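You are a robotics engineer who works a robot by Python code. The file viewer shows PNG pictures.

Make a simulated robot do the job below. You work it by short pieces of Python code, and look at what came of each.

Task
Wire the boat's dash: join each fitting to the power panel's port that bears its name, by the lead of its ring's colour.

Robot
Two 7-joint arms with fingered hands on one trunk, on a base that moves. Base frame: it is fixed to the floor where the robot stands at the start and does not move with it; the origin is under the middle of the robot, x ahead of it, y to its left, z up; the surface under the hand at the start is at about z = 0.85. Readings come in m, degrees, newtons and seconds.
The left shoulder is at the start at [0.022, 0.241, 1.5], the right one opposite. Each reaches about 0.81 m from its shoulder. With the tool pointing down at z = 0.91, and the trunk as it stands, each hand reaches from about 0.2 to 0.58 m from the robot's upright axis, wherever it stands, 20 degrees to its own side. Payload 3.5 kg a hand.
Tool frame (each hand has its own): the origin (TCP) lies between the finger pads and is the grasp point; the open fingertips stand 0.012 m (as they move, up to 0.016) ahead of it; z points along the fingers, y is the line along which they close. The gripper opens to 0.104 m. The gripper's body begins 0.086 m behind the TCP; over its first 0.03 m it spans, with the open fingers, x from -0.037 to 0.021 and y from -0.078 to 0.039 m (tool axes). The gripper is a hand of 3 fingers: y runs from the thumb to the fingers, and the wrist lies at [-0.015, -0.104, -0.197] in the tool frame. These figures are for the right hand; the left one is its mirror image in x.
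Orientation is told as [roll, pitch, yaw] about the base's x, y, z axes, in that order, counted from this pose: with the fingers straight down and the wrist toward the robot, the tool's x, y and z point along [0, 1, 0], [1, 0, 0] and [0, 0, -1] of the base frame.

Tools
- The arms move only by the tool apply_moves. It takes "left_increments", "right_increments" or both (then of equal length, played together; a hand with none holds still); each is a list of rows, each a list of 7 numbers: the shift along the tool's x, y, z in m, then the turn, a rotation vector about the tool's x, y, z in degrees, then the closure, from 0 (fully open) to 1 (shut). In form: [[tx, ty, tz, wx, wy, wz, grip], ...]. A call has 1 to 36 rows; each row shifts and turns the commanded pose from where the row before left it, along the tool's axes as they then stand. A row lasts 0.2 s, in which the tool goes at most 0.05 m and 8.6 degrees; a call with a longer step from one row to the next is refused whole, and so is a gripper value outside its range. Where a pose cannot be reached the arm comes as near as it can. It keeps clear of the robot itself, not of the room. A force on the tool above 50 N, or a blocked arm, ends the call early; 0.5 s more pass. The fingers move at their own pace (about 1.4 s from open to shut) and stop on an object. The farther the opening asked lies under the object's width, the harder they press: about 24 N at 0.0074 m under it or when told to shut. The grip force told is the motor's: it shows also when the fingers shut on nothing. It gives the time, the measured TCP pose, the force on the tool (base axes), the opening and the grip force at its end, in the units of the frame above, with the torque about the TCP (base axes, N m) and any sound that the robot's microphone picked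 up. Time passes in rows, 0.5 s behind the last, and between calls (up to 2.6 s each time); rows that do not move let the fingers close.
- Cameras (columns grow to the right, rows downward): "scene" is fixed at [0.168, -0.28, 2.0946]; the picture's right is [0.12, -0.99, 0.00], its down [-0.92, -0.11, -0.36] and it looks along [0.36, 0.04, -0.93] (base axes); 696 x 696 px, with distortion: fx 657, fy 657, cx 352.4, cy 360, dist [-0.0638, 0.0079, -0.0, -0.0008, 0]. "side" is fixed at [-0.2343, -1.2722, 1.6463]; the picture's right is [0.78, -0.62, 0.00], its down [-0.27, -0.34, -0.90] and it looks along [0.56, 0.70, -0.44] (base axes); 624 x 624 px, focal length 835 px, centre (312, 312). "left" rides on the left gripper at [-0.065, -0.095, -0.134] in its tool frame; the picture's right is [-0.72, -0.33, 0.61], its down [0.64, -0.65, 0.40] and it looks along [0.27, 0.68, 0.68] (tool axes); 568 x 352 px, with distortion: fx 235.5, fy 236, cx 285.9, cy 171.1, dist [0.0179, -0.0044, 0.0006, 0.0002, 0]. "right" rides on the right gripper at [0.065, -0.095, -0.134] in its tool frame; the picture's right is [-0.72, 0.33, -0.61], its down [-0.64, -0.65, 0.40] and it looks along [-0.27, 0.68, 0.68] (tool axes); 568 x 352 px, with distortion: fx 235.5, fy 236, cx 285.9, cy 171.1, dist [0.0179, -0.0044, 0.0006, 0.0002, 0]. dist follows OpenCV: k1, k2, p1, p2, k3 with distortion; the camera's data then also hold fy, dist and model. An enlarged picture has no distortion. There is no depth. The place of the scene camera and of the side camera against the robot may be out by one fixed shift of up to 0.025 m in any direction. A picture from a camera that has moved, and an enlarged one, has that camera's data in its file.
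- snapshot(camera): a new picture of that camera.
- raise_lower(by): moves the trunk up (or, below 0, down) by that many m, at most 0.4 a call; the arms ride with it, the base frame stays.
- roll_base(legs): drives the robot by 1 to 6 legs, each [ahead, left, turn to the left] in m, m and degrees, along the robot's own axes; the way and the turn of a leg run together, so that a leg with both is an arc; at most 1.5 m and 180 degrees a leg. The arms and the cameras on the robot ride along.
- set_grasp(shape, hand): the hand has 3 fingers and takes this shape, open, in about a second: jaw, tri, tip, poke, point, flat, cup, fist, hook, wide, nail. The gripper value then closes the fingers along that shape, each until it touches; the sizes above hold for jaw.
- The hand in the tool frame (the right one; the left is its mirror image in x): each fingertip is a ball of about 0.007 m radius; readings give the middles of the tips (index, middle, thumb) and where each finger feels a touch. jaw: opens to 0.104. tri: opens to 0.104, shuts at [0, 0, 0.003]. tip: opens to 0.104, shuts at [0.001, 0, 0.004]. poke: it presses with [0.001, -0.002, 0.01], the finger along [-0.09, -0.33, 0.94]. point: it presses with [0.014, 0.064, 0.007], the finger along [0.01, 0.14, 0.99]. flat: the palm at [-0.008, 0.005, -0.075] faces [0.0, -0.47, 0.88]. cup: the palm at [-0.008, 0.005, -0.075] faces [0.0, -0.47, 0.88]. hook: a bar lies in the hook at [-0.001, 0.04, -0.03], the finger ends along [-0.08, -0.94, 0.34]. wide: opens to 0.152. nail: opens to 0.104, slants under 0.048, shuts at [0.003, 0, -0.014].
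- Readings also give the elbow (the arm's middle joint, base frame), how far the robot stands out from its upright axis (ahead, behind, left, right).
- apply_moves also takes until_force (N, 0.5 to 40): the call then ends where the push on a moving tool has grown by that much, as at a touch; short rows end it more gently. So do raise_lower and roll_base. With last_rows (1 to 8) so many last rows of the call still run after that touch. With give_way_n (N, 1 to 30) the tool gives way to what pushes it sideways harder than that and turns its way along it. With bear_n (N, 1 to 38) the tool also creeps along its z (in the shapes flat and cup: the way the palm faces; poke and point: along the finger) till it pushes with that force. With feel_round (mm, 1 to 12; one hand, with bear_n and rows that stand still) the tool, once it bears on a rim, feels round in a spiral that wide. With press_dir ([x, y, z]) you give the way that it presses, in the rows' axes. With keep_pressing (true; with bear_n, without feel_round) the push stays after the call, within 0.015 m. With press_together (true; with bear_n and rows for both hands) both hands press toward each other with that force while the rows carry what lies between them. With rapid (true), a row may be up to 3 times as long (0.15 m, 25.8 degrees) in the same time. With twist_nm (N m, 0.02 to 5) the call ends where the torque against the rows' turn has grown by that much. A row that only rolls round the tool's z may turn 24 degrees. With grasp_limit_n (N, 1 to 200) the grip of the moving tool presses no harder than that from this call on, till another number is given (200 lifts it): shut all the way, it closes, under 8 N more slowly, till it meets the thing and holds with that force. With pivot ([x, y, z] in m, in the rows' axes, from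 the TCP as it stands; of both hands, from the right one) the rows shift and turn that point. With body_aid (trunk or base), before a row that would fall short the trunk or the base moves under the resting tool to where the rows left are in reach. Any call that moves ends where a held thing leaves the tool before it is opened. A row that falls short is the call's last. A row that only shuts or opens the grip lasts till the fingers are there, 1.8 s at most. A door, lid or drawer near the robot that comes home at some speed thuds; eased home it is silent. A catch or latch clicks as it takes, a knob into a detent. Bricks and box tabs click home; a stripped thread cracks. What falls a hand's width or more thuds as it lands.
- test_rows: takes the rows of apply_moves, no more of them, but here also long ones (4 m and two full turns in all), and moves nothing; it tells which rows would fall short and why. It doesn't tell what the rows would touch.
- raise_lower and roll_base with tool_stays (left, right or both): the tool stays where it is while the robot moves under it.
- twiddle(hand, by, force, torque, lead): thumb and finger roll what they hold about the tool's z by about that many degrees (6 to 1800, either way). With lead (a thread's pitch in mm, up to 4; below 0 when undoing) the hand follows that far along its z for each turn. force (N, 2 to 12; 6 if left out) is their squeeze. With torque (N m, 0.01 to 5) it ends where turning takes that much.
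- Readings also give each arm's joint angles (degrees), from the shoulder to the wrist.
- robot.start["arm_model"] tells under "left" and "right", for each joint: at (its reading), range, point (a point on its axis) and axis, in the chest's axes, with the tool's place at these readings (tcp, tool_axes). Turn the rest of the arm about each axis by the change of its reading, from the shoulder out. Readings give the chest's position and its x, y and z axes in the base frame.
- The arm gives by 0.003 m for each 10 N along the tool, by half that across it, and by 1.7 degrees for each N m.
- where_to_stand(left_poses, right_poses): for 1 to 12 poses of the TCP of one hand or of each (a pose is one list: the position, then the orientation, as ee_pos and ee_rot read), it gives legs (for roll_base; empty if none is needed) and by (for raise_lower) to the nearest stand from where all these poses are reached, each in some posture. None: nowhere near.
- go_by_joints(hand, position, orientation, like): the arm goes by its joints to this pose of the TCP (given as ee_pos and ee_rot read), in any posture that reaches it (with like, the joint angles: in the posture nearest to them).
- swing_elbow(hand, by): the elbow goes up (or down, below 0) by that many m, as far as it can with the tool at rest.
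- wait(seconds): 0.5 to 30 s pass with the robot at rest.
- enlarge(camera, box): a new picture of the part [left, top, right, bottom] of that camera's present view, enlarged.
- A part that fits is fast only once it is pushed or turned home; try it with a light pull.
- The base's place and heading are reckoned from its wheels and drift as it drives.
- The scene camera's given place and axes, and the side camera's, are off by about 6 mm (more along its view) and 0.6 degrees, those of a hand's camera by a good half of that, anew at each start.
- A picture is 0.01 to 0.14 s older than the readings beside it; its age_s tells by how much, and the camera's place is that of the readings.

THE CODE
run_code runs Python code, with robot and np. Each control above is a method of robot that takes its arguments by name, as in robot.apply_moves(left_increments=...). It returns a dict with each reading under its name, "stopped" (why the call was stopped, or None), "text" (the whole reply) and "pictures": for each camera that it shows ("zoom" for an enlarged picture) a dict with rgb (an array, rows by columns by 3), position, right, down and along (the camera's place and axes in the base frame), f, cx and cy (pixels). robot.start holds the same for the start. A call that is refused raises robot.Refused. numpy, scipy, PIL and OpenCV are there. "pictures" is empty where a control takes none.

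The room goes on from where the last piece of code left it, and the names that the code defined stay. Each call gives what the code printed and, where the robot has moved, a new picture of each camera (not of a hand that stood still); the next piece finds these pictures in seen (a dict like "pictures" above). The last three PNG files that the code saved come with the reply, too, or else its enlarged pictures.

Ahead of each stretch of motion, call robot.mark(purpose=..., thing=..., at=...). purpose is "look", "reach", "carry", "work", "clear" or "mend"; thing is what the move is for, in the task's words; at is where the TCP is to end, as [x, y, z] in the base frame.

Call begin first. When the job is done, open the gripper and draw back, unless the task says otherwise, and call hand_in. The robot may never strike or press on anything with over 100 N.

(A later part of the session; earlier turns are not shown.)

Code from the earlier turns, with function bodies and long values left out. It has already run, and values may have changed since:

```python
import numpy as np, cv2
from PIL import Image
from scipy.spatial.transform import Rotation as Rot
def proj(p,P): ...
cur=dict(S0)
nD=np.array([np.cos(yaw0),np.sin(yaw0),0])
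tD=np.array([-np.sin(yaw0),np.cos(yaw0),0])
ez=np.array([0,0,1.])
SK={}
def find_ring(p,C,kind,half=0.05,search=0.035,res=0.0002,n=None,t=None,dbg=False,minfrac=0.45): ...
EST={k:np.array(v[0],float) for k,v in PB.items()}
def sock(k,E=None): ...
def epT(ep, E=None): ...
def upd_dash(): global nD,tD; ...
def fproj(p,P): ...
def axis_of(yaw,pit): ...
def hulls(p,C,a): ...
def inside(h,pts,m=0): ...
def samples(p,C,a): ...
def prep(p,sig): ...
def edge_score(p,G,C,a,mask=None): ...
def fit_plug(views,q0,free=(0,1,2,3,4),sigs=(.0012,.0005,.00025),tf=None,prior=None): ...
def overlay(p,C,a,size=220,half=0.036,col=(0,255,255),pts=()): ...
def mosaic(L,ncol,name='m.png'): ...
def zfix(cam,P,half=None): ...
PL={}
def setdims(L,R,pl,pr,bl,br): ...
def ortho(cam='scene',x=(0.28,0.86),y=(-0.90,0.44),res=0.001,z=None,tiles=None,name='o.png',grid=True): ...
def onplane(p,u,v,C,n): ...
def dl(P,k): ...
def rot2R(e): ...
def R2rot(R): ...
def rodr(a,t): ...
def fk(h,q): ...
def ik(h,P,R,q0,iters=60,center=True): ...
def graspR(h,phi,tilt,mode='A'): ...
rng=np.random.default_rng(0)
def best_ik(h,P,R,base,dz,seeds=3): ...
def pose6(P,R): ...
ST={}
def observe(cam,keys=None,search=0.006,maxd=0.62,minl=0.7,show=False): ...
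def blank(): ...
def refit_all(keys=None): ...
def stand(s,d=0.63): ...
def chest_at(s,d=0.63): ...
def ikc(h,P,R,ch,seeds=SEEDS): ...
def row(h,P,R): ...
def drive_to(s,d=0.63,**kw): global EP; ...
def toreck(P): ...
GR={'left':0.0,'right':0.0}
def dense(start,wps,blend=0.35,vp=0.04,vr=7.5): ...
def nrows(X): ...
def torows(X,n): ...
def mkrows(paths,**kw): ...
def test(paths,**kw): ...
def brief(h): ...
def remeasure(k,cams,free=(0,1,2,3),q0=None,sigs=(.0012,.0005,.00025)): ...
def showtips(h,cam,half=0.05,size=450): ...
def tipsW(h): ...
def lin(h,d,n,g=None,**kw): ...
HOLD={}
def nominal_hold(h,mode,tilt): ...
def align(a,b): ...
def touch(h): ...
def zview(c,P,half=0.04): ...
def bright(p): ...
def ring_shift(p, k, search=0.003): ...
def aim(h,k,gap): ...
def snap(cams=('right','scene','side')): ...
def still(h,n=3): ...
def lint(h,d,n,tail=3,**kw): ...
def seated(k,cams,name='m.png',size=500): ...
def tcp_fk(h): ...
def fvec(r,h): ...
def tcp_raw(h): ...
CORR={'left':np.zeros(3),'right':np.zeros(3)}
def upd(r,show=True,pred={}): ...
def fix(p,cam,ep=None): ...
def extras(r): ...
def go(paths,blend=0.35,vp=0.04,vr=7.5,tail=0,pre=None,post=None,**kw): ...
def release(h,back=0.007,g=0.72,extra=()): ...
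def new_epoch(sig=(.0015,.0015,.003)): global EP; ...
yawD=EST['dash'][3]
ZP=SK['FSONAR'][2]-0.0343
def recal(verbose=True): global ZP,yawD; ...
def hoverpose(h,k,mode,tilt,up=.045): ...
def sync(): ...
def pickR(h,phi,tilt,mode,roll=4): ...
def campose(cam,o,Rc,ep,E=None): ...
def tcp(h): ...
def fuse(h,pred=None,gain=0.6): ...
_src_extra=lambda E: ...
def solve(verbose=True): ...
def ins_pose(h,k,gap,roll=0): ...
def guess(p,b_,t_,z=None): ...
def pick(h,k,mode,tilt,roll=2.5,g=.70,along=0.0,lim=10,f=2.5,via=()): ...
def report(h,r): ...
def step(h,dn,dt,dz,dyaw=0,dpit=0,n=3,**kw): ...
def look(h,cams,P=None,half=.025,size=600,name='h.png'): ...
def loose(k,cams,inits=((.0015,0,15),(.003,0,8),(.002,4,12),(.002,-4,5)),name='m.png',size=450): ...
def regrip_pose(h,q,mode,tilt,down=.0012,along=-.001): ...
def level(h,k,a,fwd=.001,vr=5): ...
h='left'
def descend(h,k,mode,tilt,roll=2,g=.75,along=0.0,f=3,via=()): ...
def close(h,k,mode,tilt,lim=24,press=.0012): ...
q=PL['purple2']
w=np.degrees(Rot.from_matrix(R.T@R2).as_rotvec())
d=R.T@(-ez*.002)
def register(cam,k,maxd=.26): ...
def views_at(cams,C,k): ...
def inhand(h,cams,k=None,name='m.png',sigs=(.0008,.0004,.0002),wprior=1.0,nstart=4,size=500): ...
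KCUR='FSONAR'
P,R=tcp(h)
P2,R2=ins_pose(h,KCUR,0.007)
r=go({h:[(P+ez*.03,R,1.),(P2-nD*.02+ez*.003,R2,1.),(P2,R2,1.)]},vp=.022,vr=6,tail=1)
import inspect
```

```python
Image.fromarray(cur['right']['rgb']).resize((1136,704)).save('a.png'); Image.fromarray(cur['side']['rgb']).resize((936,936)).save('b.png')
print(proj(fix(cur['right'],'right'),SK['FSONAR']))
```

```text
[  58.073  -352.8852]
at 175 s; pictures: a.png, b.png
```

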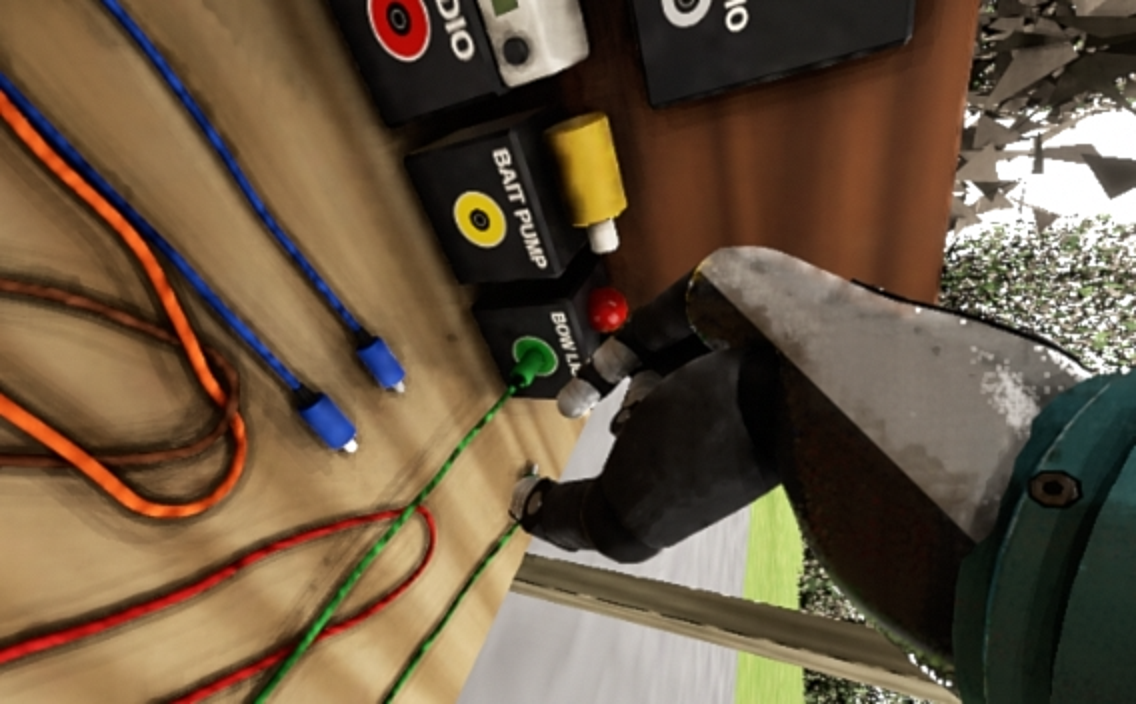

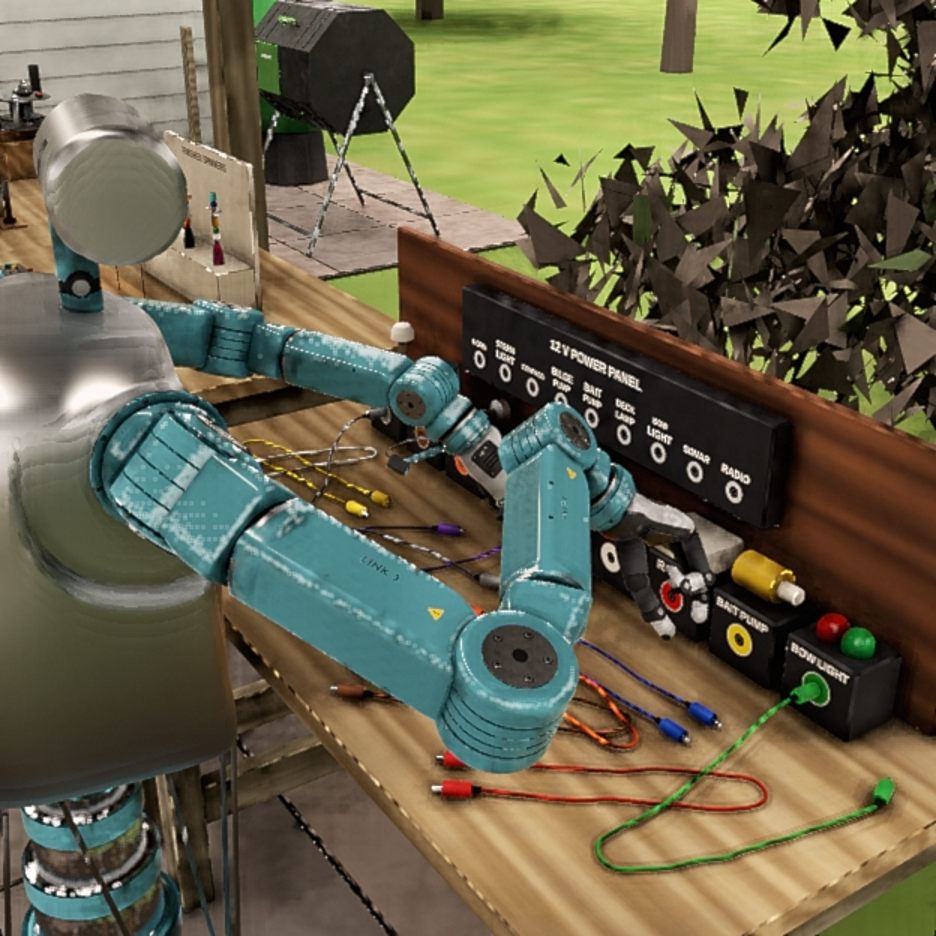

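```python
L=[]
for k in ('blue1','blue2'):
    q,o=remeasure(k,['right','side']); PL[k]=q; L+=o
    q2,o=remeasure(k,['side']); q3,o=remeasure(k,['right'])
mosaic(L,4)
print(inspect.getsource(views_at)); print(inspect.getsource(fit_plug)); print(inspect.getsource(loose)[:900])
print(CORR,EST['bleft'],EST['bright'])
```

```text
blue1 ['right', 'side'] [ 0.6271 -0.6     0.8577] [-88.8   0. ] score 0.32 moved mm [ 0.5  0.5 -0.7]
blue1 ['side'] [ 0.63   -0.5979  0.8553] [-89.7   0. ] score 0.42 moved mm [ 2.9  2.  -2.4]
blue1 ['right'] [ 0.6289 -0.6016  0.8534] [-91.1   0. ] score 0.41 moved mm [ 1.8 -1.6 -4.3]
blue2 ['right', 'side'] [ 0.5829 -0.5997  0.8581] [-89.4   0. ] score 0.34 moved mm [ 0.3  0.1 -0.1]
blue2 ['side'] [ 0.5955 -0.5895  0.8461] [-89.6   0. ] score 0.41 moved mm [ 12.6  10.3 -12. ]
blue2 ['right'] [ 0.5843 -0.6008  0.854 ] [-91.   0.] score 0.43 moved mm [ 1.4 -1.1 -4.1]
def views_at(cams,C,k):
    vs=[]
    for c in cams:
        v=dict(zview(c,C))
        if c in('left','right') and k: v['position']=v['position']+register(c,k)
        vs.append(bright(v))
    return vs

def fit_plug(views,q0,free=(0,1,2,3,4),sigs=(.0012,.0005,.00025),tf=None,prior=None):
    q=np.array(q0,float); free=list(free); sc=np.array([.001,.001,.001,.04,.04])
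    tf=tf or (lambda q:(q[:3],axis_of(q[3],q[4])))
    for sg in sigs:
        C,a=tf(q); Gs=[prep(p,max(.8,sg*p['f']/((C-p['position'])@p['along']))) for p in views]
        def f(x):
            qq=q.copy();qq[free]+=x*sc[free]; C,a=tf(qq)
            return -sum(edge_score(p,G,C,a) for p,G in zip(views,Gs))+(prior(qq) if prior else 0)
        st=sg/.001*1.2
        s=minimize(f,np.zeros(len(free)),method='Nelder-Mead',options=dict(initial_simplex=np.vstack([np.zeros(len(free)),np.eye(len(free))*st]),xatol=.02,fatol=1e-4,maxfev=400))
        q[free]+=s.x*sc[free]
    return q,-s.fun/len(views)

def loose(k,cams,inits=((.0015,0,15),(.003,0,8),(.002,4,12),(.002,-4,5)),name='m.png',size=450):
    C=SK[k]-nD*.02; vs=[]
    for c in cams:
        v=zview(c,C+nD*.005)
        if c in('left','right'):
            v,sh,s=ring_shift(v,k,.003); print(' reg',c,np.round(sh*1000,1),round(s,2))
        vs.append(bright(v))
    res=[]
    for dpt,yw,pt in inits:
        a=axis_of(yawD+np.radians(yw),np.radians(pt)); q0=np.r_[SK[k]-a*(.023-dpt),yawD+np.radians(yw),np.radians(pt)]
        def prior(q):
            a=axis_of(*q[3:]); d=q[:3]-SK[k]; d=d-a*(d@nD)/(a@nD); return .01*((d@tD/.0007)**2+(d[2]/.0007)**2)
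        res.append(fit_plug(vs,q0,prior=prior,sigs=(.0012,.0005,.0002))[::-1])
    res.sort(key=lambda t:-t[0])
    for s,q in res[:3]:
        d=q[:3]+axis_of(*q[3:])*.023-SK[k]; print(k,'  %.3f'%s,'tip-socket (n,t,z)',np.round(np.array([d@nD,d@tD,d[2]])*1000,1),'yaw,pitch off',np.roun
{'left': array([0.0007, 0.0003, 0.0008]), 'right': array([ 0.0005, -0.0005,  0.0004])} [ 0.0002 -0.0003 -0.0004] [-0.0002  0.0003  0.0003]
at 175 s; pictures: m.png
```

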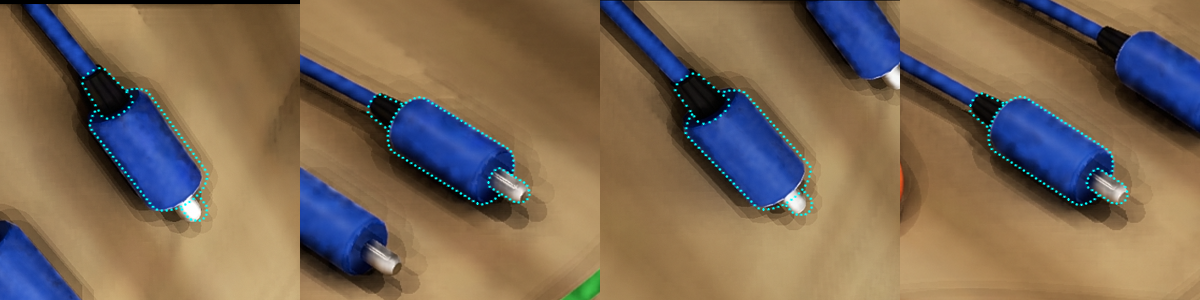

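```python
PL['blue1'][3]=np.radians(-89.5)
robot.mark(purpose='reach',thing='blue lead, first plug',at=toreck(np.r_[PL['blue1'][:2],.862]))
hp=hoverpose('right','blue1','A',35)
r=descend('right','blue1','A',35,roll=0,g=.75,via=[(hp[0],hp[1],.75)])
print(ST['right_fingertips'],ST.get('right_touch'))
snap(('right','side','scene'))
mosaic([showtips('right',c) for c in ('right','side','scene')],3)
```

```text
>> left_touch: [[-0.0023, 0.0073, 0.0046], -, [-0.0012, -0.0067, 0.0037]]
right t 177.2 P [ 0.6286 -0.5981  0.8664] rot [-35.   -0.2   0.4] F [-0.1, -0.2, 0.0] open 0.028 grip 0.0 q [45.9, 48.9, -52.7, 104.9, 10.4, -81.2, 29.9] stop: None
   err mm [-0.  -0.1  0.2] deg [ 0.   -0.2  -0.12] 9 rows; elbow [0.2932, -0.6563, 1.0395]
  >> left_touch: [[-0.0022, 0.0068, 0.0049], -, [-0.0009, -0.0076, 0.0037]] | right_touch: [-, -, [0.0031, -0.0251, 0.0114]] | stopped in row 6 (right hand): the force on the tool changed by as much as was asked; the commanded pose now lies on the row's line, as far along as the tool got
right t 179.0 P [ 0.6298 -0.5973  0.8626] rot [-34.8   0.    0.5] F [0.5, 0.0, -0.3] open 0.0274 grip 0.1 q [45.6, 48.6, -52.9, 104.5, 9.9, -80.8, 30.1] stop: stopped in row 6 (right hand): the force on the tool changed by as much as was asked; the commanded pose now lies on the row's line, as far along as the tool got
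TCP over table mm 12.7
[[-0.0004, 0.02, 0.0038], [-0.0086, -0.004, -0.0477], [-0.0004, -0.0211, 0.0025]] [None, None, [0.0031, -0.0251, 0.0114]]
at 179 s; pictures: scene, right, side, m.png
```

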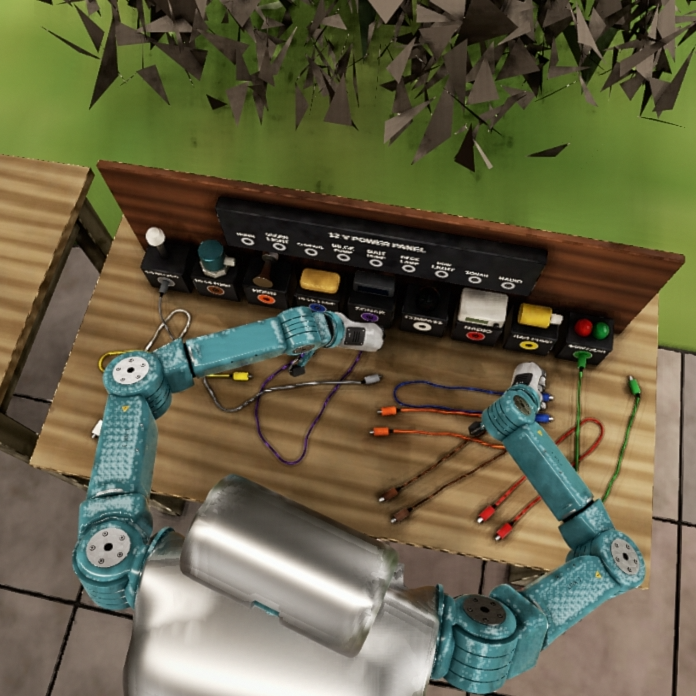

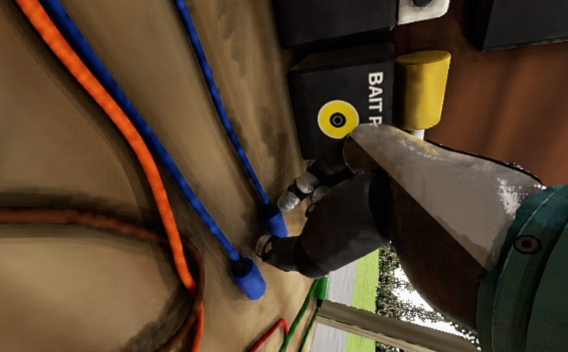

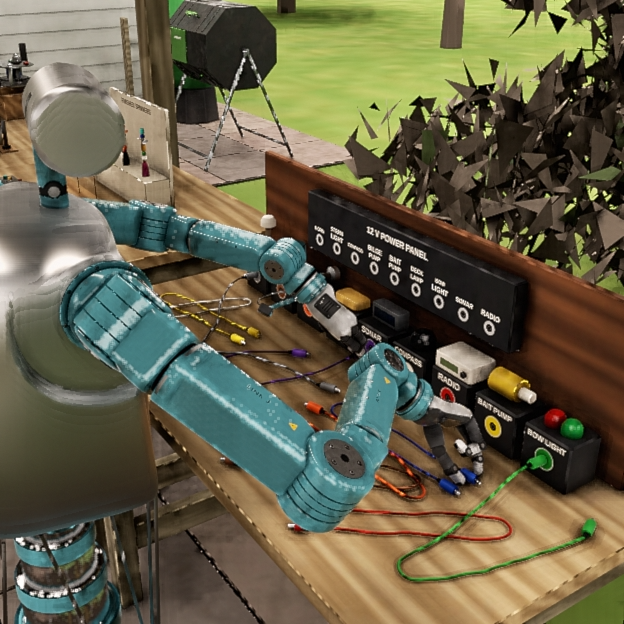

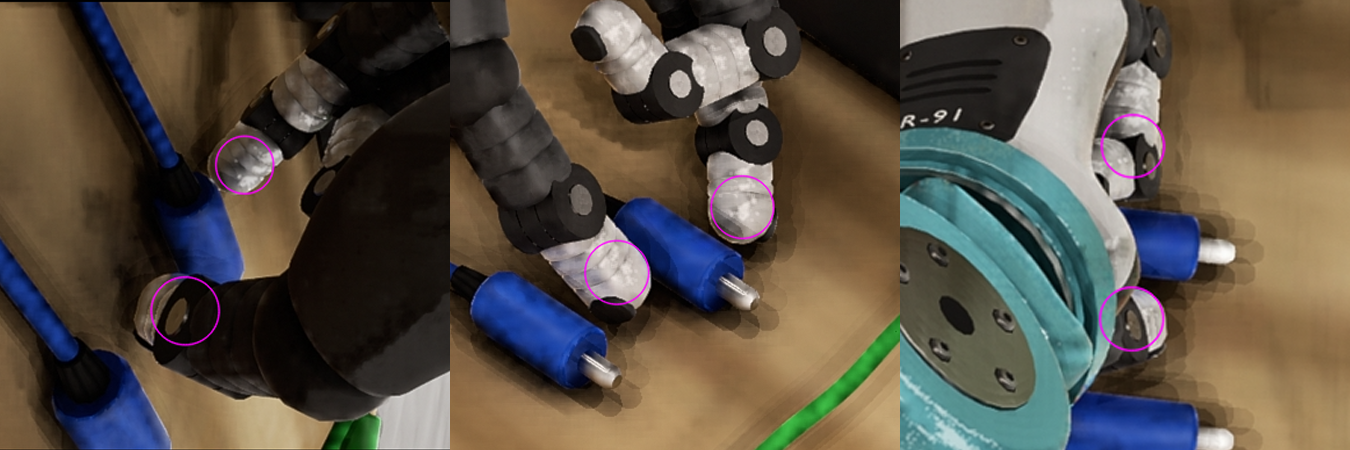

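```python
r=close('right','blue1','A',35,lim=24,press=.0018)
print(ST['right_fingertips'],ST.get('right_touch'))
snap(('right','side','scene'))
q,o=remeasure('blue1',['right','side','scene'],free=(0,1,2,3,4)); 
mosaic([showtips('right',c,half=.035) for c in ('right','side','scene')]+[cv2.resize(x,(450,450)) for x in o],3)
```

```text
>> left_mean force: [-0.4, -0.07, 0.04] | left_touch: [[-0.0023, 0.0069, 0.0049], -, [-0.0011, -0.007, 0.0044]] | right_mean force: [0.22, -0.23, 3.47] | right_touch: [[0.0007, 0.0078, 0.0023], -, [-0.0002, -0.0068, 0.002]]
right t 180.6 P [ 0.6298 -0.5972  0.8621] rot [-35.1  -0.2   0.4] F [1.1, 0.4, 3.0] open 0.0168 grip 24.9 q [45.5, 48.5, -52.9, 104.3, 9.7, -80.6, 30.1] stop: None
c [ 0.5 -1.5  5.5]
[[0.0018, 0.0105, 0.0016], [-0.008, -0.0042, -0.0576], [-0.001, -0.0119, 0.0015]] [[0.0007, 0.0078, 0.0023], None, [-0.0002, -0.0068, 0.002]]
blue1 ['right', 'side', 'scene'] [ 0.6298 -0.5999  0.8575] [-86.4  -0. ] score 0.21 moved mm [ 2.7  0.1 -0.2]
at 181 s; pictures: scene, right, side, m.png
```

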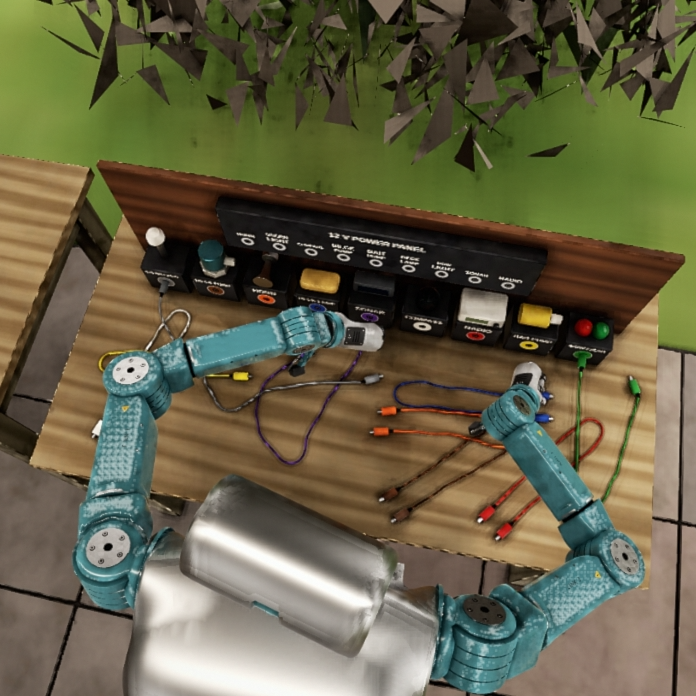

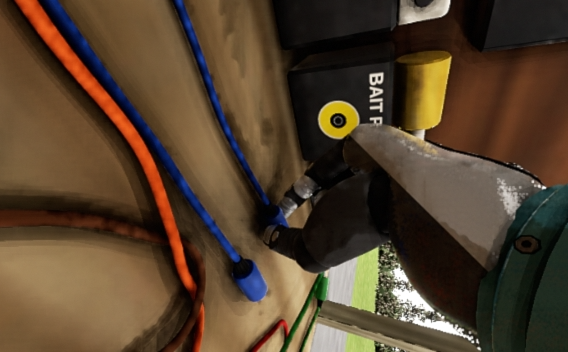

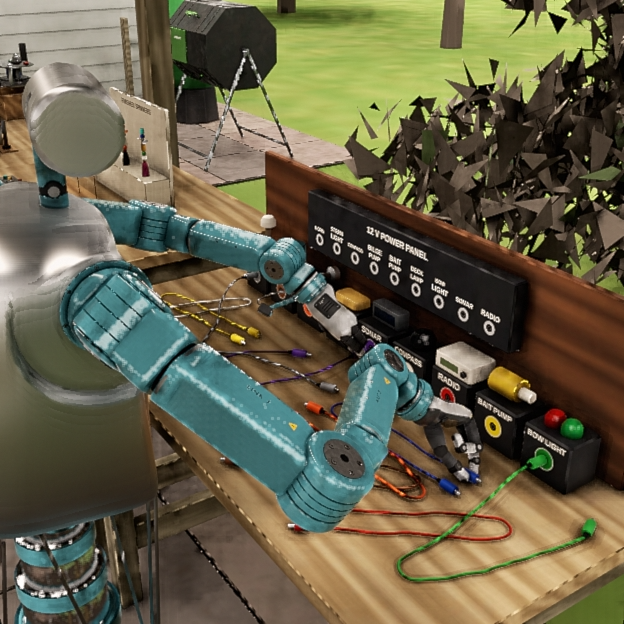

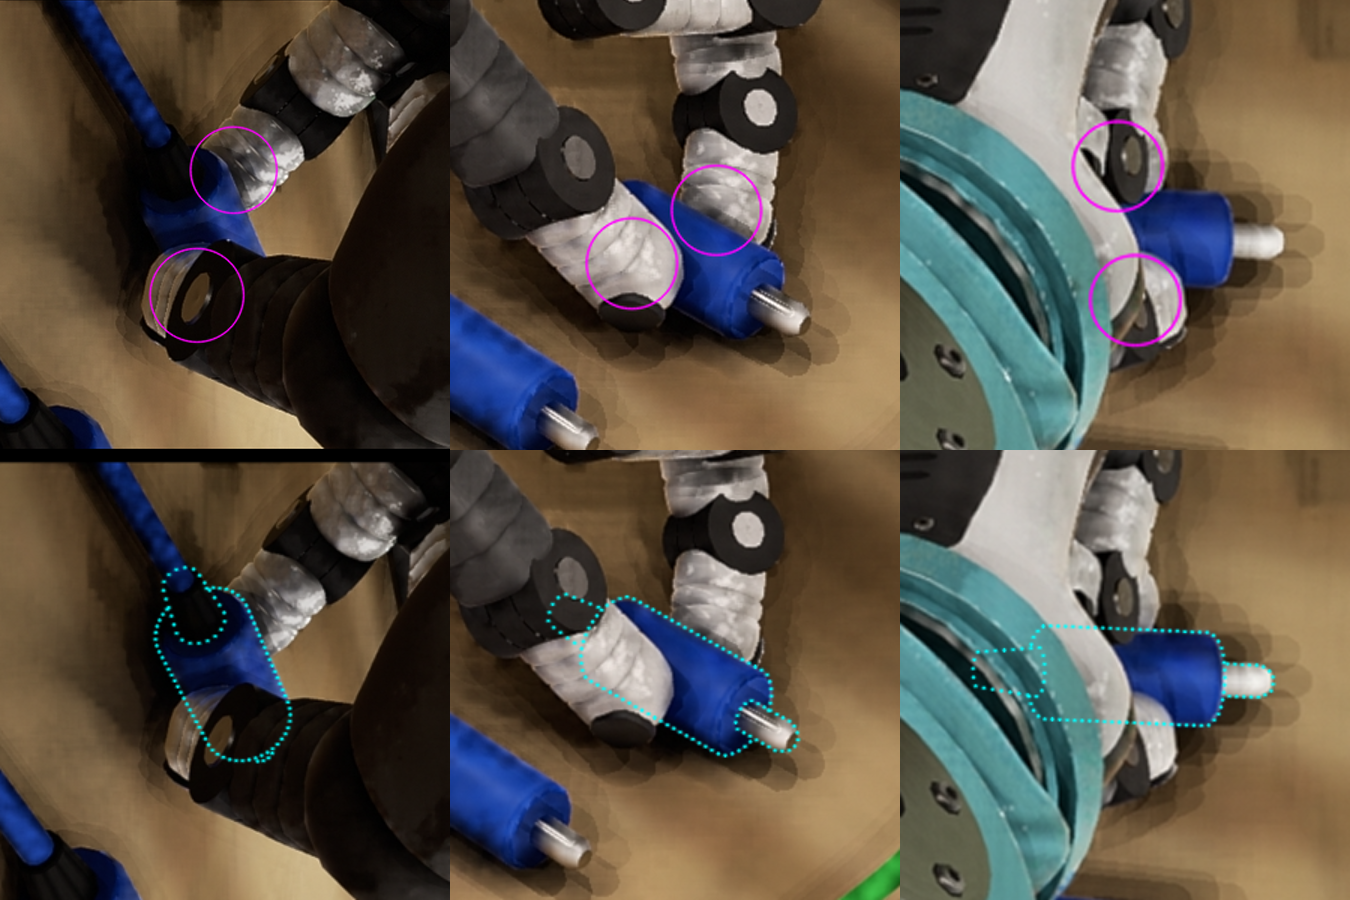

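```python
P,R=tcp('right'); HOLD['right'].update(c=R.T@(q[:3]-P),a=R.T@axis_of(*q[3:])); print(HOLD['right'])
snap(('left',))
vs=inhand('left',['left','scene'],'FSONAR',nstart=6,size=600)
P,R=tcp('left');H=HOLD['left']
Image.fromarray(overlay(bright(zview('side',SK['FSONAR']-nD*.03,.06)),P+R@H['c'],R@H['a'],size=700,half=.06)).save('a.png')
```

```text
{'c': array([ 0.0005, -0.    ,  0.0053]), 'a': array([-0.8163,  0.0567,  0.5748]), 'mode': 'A', 'tilt': 35}
 reg left [-0.7 -0.2 -0.4] [('FRADIO', [-0.9, -0.3, -0.6], 0.56)]
  0.128 tip-socket (n,t,z) [-4.9 -1.7 -3. ] yaw,pitch off [-1.   2.8]
  0.128 tip-socket (n,t,z) [-4.8 -1.7 -3.1] yaw,pitch off [-1.   2.7]
  0.128 tip-socket (n,t,z) [-4.8 -1.8 -3.1] yaw,pitch off [-1.   2.7]
in hand c mm [-1.3 -0.8  8.3] below TCP 7.6 tilt 32.1 skew 0.5
at 181 s; pictures: m.png, a.png
```

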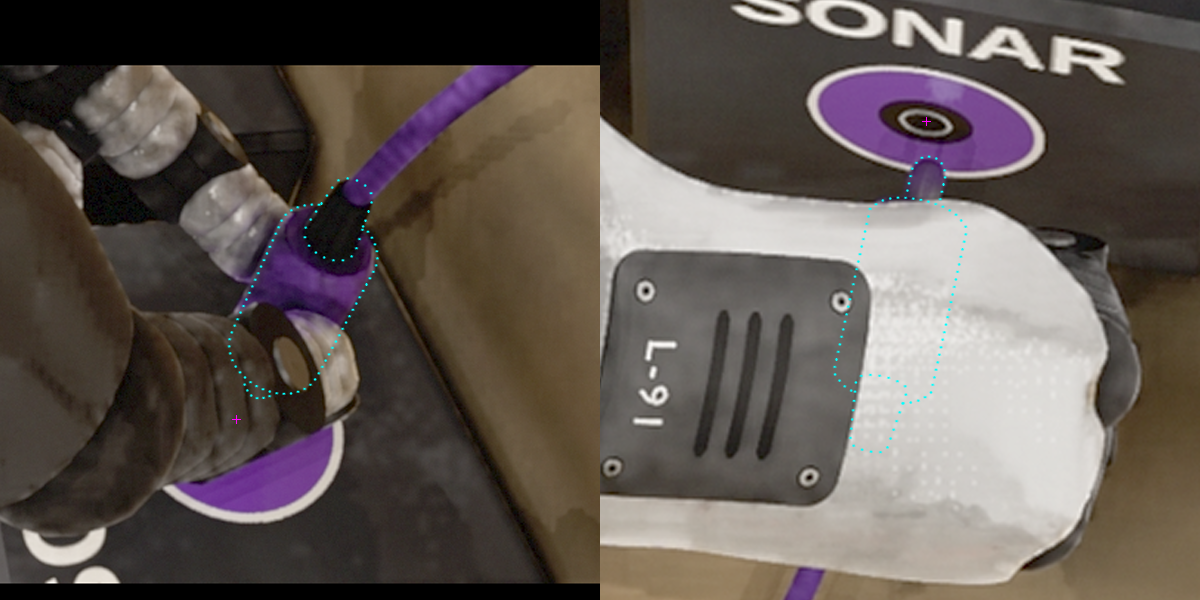

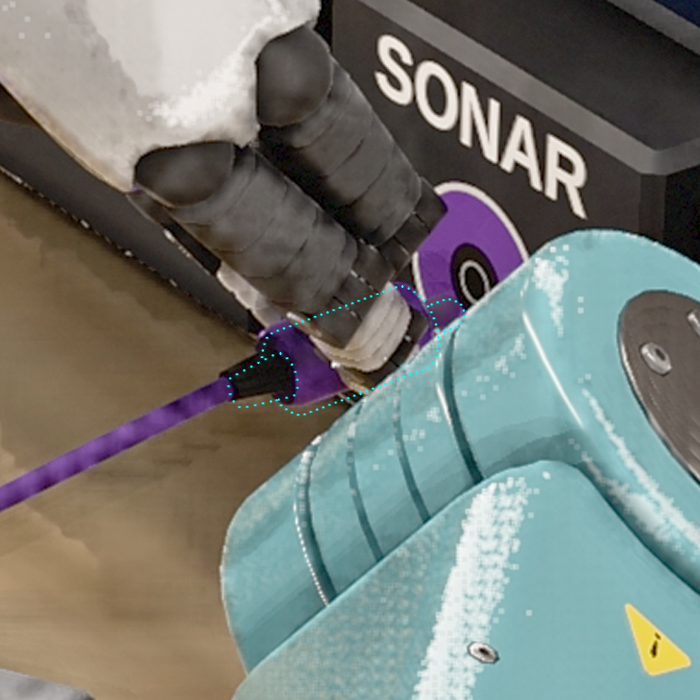

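```python
vs=inhand('left',['side','scene'],'FSONAR',nstart=6,size=500,wprior=.3,name='a.png')
vs=inhand('left',['side','scene','left'],'FSONAR',nstart=6,size=500,wprior=.3)
```

```text
0.164 tip-socket (n,t,z) [-6.  -1.8 -1.7] yaw,pitch off [-0.8  1.9]
  0.162 tip-socket (n,t,z) [-6.3 -1.7 -2. ] yaw,pitch off [-0.7  1.7]
  0.162 tip-socket (n,t,z) [-6.3 -1.7 -2. ] yaw,pitch off [-0.7  1.7]
in hand c mm [-1.3 -0.6  6.3] below TCP 5.9 tilt 33.0 skew 0.3
 reg left [-0.7 -0.2 -0.4] [('FRADIO', [-0.9, -0.3, -0.6], 0.55)]
  0.166 tip-socket (n,t,z) [-6.  -1.8 -1.6] yaw,pitch off [-2.9  3.4]
  0.166 tip-socket (n,t,z) [-6.  -1.8 -1.7] yaw,pitch off [-2.9  3.4]
  0.166 tip-socket (n,t,z) [-6.  -1.8 -1.6] yaw,pitch off [-2.9  3.4]
in hand c mm [-1.5 -1.4  6.8] below TCP 6.5 tilt 31.5 skew 2.4
at 181 s; pictures: a.png, m.png
```

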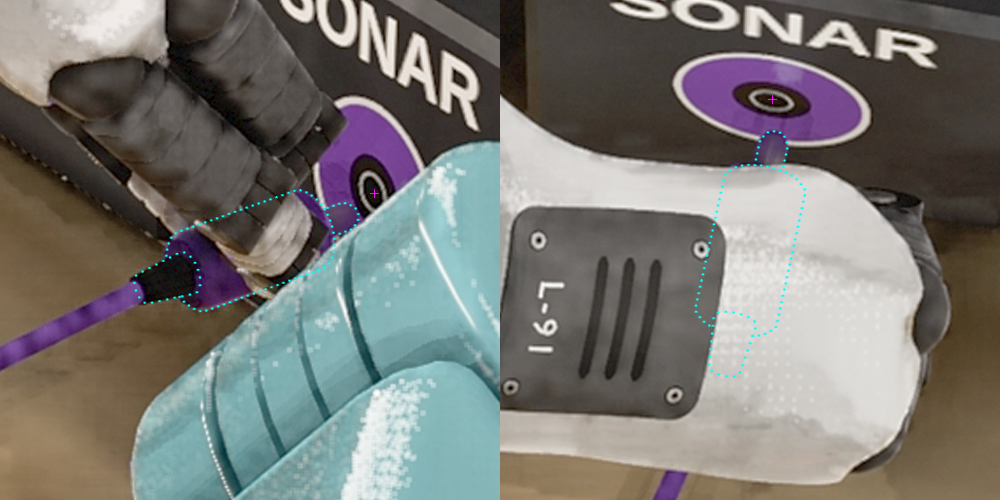

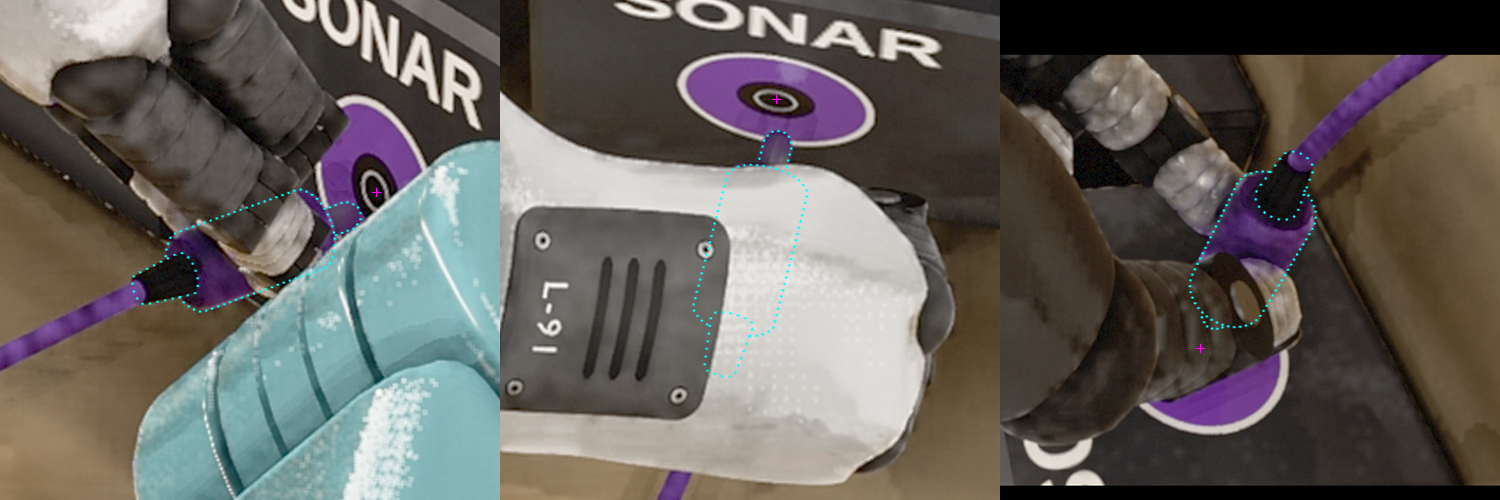

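```python
def tipw(h):
    P,R=tcp(h);H=HOLD[h]; return P+R@(H['c']+H['a']*.023),R@H['a']
def aim2(h,k,gap,yaw=0,pit=0,off=(0,0)):
    P,R=tcp(h); H=HOLD[h]; a=axis_of(yawD+np.radians(yaw),np.radians(pit)); R2=align(R@H['a'],a)@R
    return SK[k]-nD*gap+tD*off[0]*1e-3+ez*off[1]*1e-3-R2@(H['c']+H['a']*.023),R2
def enter(h,k,depth=.0035,yaw=0,pit=0,f=4,gap=.002,off=(0,0)):
    P,R=tcp(h); P1,R1=aim2(h,k,gap,yaw,pit,off)
    w=np.degrees(Rot.from_matrix(R.T@R1).as_rotvec()); n1=int(max(2,np.ceil(np.linalg.norm(P1-P)/.002),np.ceil(np.linalg.norm(w)/2)))
    rows=[]; Rc=R.copy()
    for i in range(n1):
        rows.append([*map(float,Rc.T@(P1-P)/n1),*map(float,w/n1),1.]); Rc=Rc@Rot.from_rotvec(np.radians(w/n1)).as_matrix()
    n2=int(np.ceil((gap+depth)/.001)); rows+=[[*map(float,R1.T@nD*(gap+depth)/n2),0,0,0,1.]]*n2+[[0,0,0,0,0,0,1.]]*2
    r=upd(robot.apply_moves(**{h+'_increments':rows},until_force=f),False); report(h,r); return r
h='left';KCUR='FSONAR'
robot.mark(purpose='work',thing='purple plug into the SONAR fitting',at=toreck(aim2(h,KCUR,-.009)[0]))
r=enter(h,KCUR,.0035,yaw=-2.5,pit=0.5)
snap(('left','side','scene'))
vs=inhand('left',['side','scene','left'],'FSONAR',nstart=4,size=500,wprior=.3)
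```

```text
F n,t,z [-0.8, 0.1, -0.4] T [0.02, 0.01, 0.02] TCP [-24.6  -0.1   6.1] rot [31.8, 0.0, -95.1] grip 0.1 None stopped in row 8 (left hand): the held thing left the tool; the commanded pose is now the measured one []
 reg left [ 0.5  0.4 -1.1] [('FRADIO', [0.4, 1.1, -1.4], 0.56)]
  0.088 tip-socket (n,t,z) [ 1.9  1.4 -1. ] yaw,pitch off [ 2.1 -3.6]
  0.088 tip-socket (n,t,z) [ 1.9  1.4 -1. ] yaw,pitch off [ 2.1 -3.6]
  0.082 tip-socket (n,t,z) [ 3.2  1.8 -0.5] yaw,pitch off [-6.3 -0.6]
in hand c mm [ 0.  -0.7  6.6] below TCP 5.6 tilt 35.4 skew -2.3
at 183 s; pictures: scene, left, side, m.png
```

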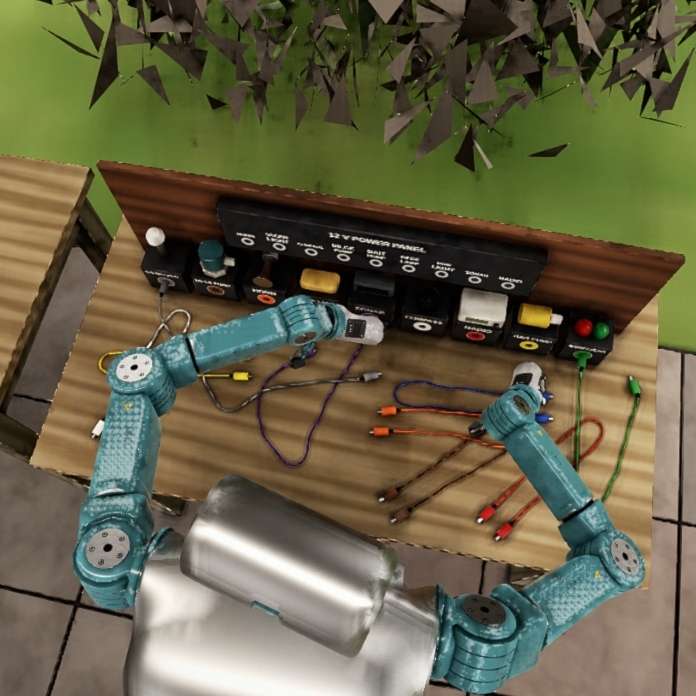

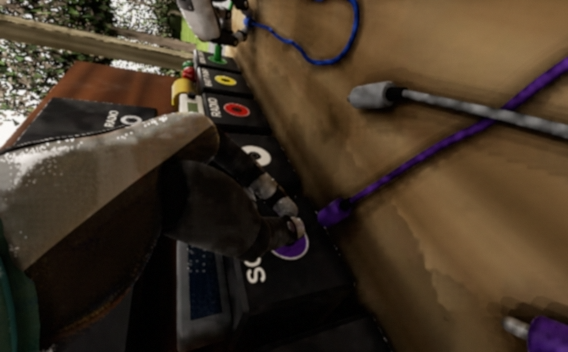

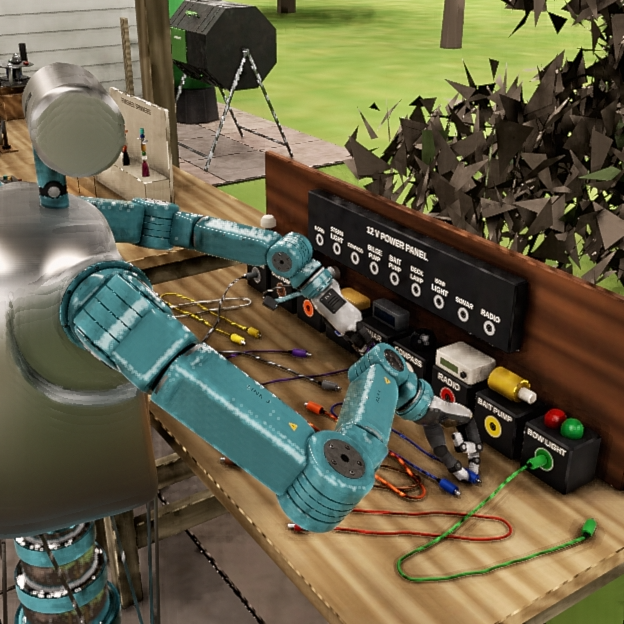

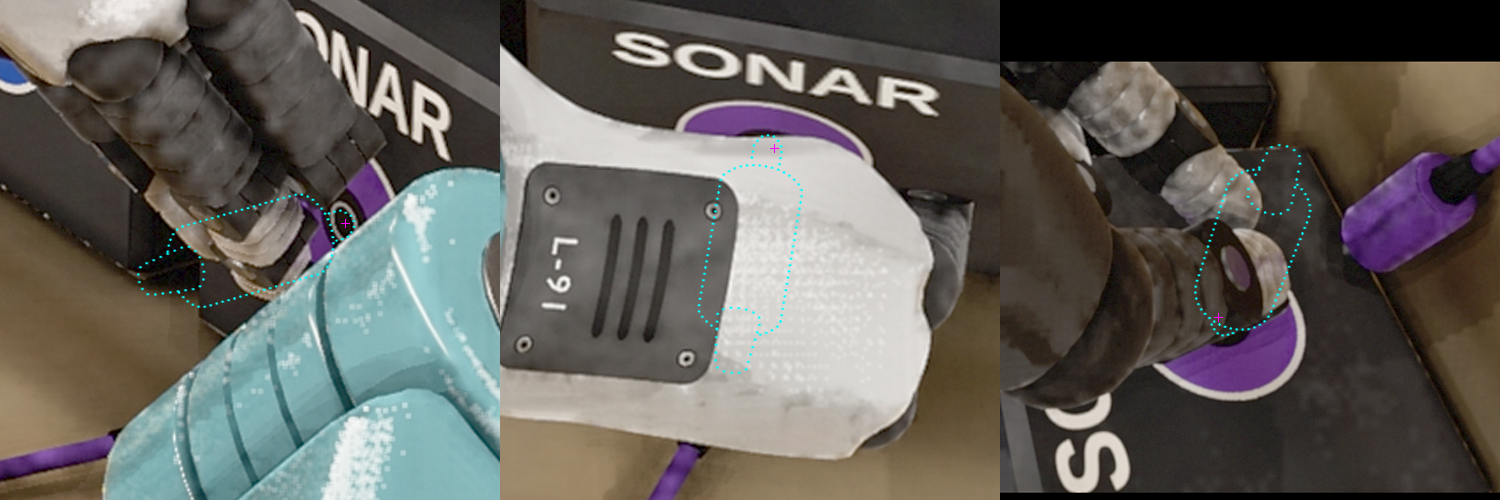

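```python
p=fix(cur['left'],'left')
q0=guess(p,(352,203),(316,221)); print(q0)
v=dict(zview('left',q0[:3],.04)); sh=register('left','FSONAR',maxd=.3); v['position']=v['position']+sh; v=bright(v)
best=None
for dy in (-.15,0,.15):
    q,s=fit_plug([v],q0+[0,0,0,dy,0],free=(0,1,3),sigs=(.002,.001,.0005,.00025)); print(q,np.degrees(q[3]),s)
    if best is None or s>best[0]: best=(s,q)
q=best[1]; PL['purple2']=q; d=q[:3]+axis_of(*q[3:])*.023-SK['FSONAR']; print('tip n,t',d@nD,d@tD)
mosaic([overlay(v,q[:3],axis_of(*q[3:]),size=600,half=.04)],1)
for tl in (35,45,50,55):
    R=graspR('left',q[3],tl,'A'); G=q[:3]+ez*.004
    print(tl); test({'left':[(G+ez*.03-nD*.01,R,.75),(G,R,.75),(SK['FSONAR']-nD*.035,graspR('left',yawD,tl,'A'),.75),(SK['FSONAR']-nD*.005,graspR('left',yawD,tl,'A'),.75)]})
```

```text
[ 0.7265 -0.2452  0.8573 -0.5168  0.    ]
 reg left [ 0.6  0.4 -1.2] [('FRADIO', [0.4, 1.1, -1.4], 0.55), ('PRADIO', [0.4, 1.1, -1.4], 0.57)]
[ 0.7246 -0.2421  0.8573 -0.4207  0.    ] -24.104208636232958 0.4010039670761366
[ 0.7246 -0.2421  0.8573 -0.4205  0.    ] -24.091757245781164 0.40100580169965694
[ 0.7246 -0.2421  0.8573 -0.4204  0.    ] -24.08911777484357 0.40101170948726605
tip n,t -0.0023005122306740335 -0.00989732376142837
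35
9 rows: every row is in reach | left fingertips at the last pose, as now bent (base frame): [[0.747, -0.251, 0.888], [0.727, -0.236, 0.936], [0.749, -0.235, 0.89]]
45
9 rows: every row is in reach | left fingertips at the last pose, as now bent (base frame): [[0.748, -0.251, 0.889], [0.72, -0.236, 0.932], [0.75, -0.236, 0.891]]
50
10 rows: every row is in reach | left fingertips at the last pose, as now bent (base frame): [[0.748, -0.251, 0.889], [0.716, -0.236, 0.929], [0.75, -0.235, 0.891]]
55
10 rows: every row is in reach | left fingertips at the last pose, as now bent (base frame): [[0.748, -0.251, 0.889], [0.713, -0.235, 0.926], [0.75, -0.235, 0.891]]
at 183 s; pictures: scene, side, m.png
```

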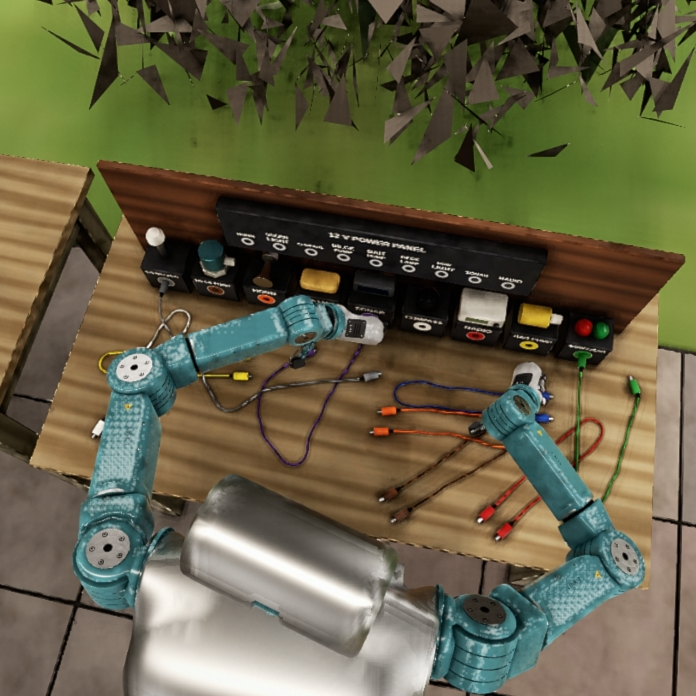

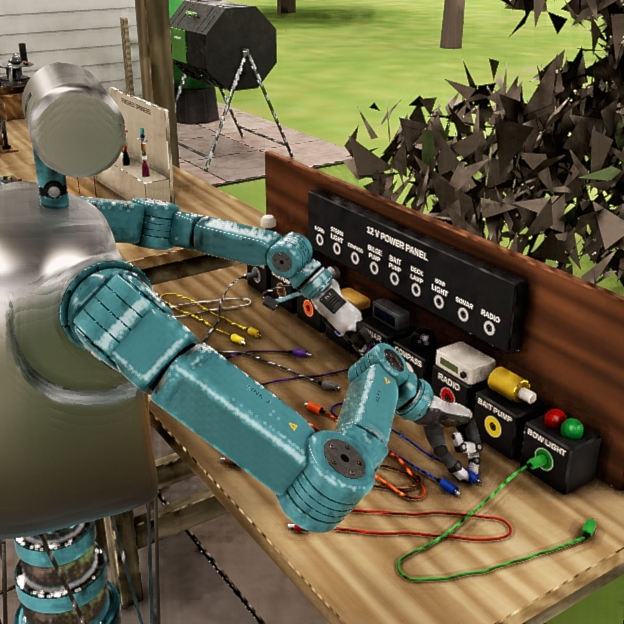

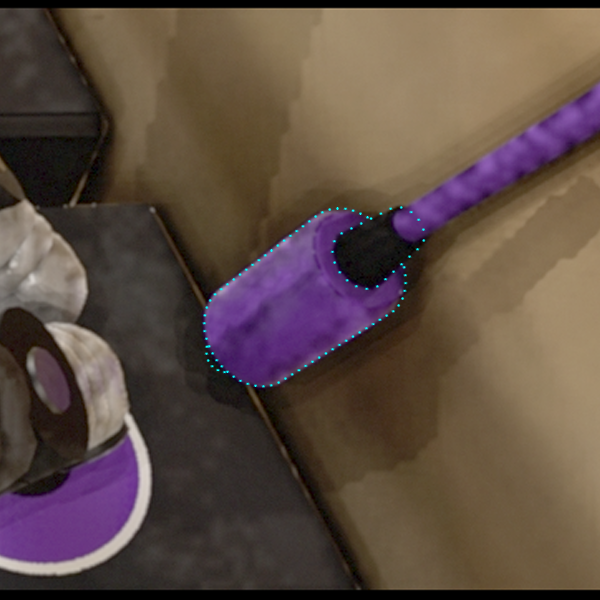

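```python
def descend(h,k,mode,tilt,roll=0,g=.75,along=0.0,f=3,via=(),up=.02):
    q=PL[k]; C=np.r_[q[:2],ZP]; a=axis_of(q[3],0); R=pickR(h,q[3],tilt,mode,roll)
    G=C+a*along-R@np.array([0,-.0006,.003])
    r=go({h:list(via)+[(G+ez*up,R,g),(G+ez*.0055,R,g)]},vp=.025,vr=7,blend=.25)
    if r['stopped']: return r
    P,R=tcp(h); d=G-ez*.005-P; n=8; dh=d*[1,1,0]; dv=d*[0,0,1]
    r=upd(robot.apply_moves(**{h+'_increments':[[*map(float,R.T@(dv/n+(dh if i==0 else 0))),0,0,0,g] for i in range(n)]},until_force=f),False); extras(r); brief(h)
    print('TCP over table mm',round((tcp(h)[0][2]-ZP+.0075)*1000,1), 'tips',ST[h+'_fingertips']); return r
robot.mark(purpose='mend',thing='purple plug that slipped out',at=toreck(np.r_[PL['purple2'][:2],.861]))
P,R=tcp('left')
r=descend('left','purple2','A',50,along=-.001,via=[(P-nD*.008,graspR('left',np.radians(-12),40,'A'),.8)])
snap(('left','side','scene'))
mosaic([showtips('left',c,half=.04) for c in ('left','side','scene')],3)
```

```text
>> right_touch: [[0.0007, 0.0074, 0.0026], -, [0.0018, -0.0066, 0.0009]]
left t 184.4 P [ 0.7212 -0.2413  0.8641] rot [  50.    -0.2 -113.8] F [0.7, -0.4, 1.3] open 0.0224 grip 0.1 q [69.7, 25.5, -83.9, 77.5, 91.6, -21.7, -91.9] stop: None
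   err mm [-0.1  0.  -0.6] deg [-0.18  0.08  0.27] 6 rows; elbow [0.472, 0.1278, 1.0661]
  >> left_touch: [-, -, [-0.0023, -0.0235, 0.0115]] | right_touch: [[0.0009, 0.0084, 0.0043], -, [0.001, -0.0077, 0.0036]] | stopped in row 7 (left hand): the force on the tool changed by as much as was asked; the commanded pose now lies on the row's line, as far along as the tool got
left t 186.4 P [ 0.7224 -0.2423  0.8604] rot [  50.    -0.2 -113.8] F [0.3, -0.3, 0.3] open 0.0269 grip 0.0 q [69.0, 25.0, -83.3, 76.5, 92.1, -21.8, -93.2] stop: stopped in row 7 (left hand): the force on the tool changed by as much as was asked; the commanded pose now lies on the row's line, as far along as the tool got
TCP over table mm 10.6 tips [[0.0003, 0.0194, 0.0037], [0.0095, -0.0037, -0.0472], [0.0018, -0.0208, 0.0023]]
at 186 s; pictures: scene, left, side, m.png
```

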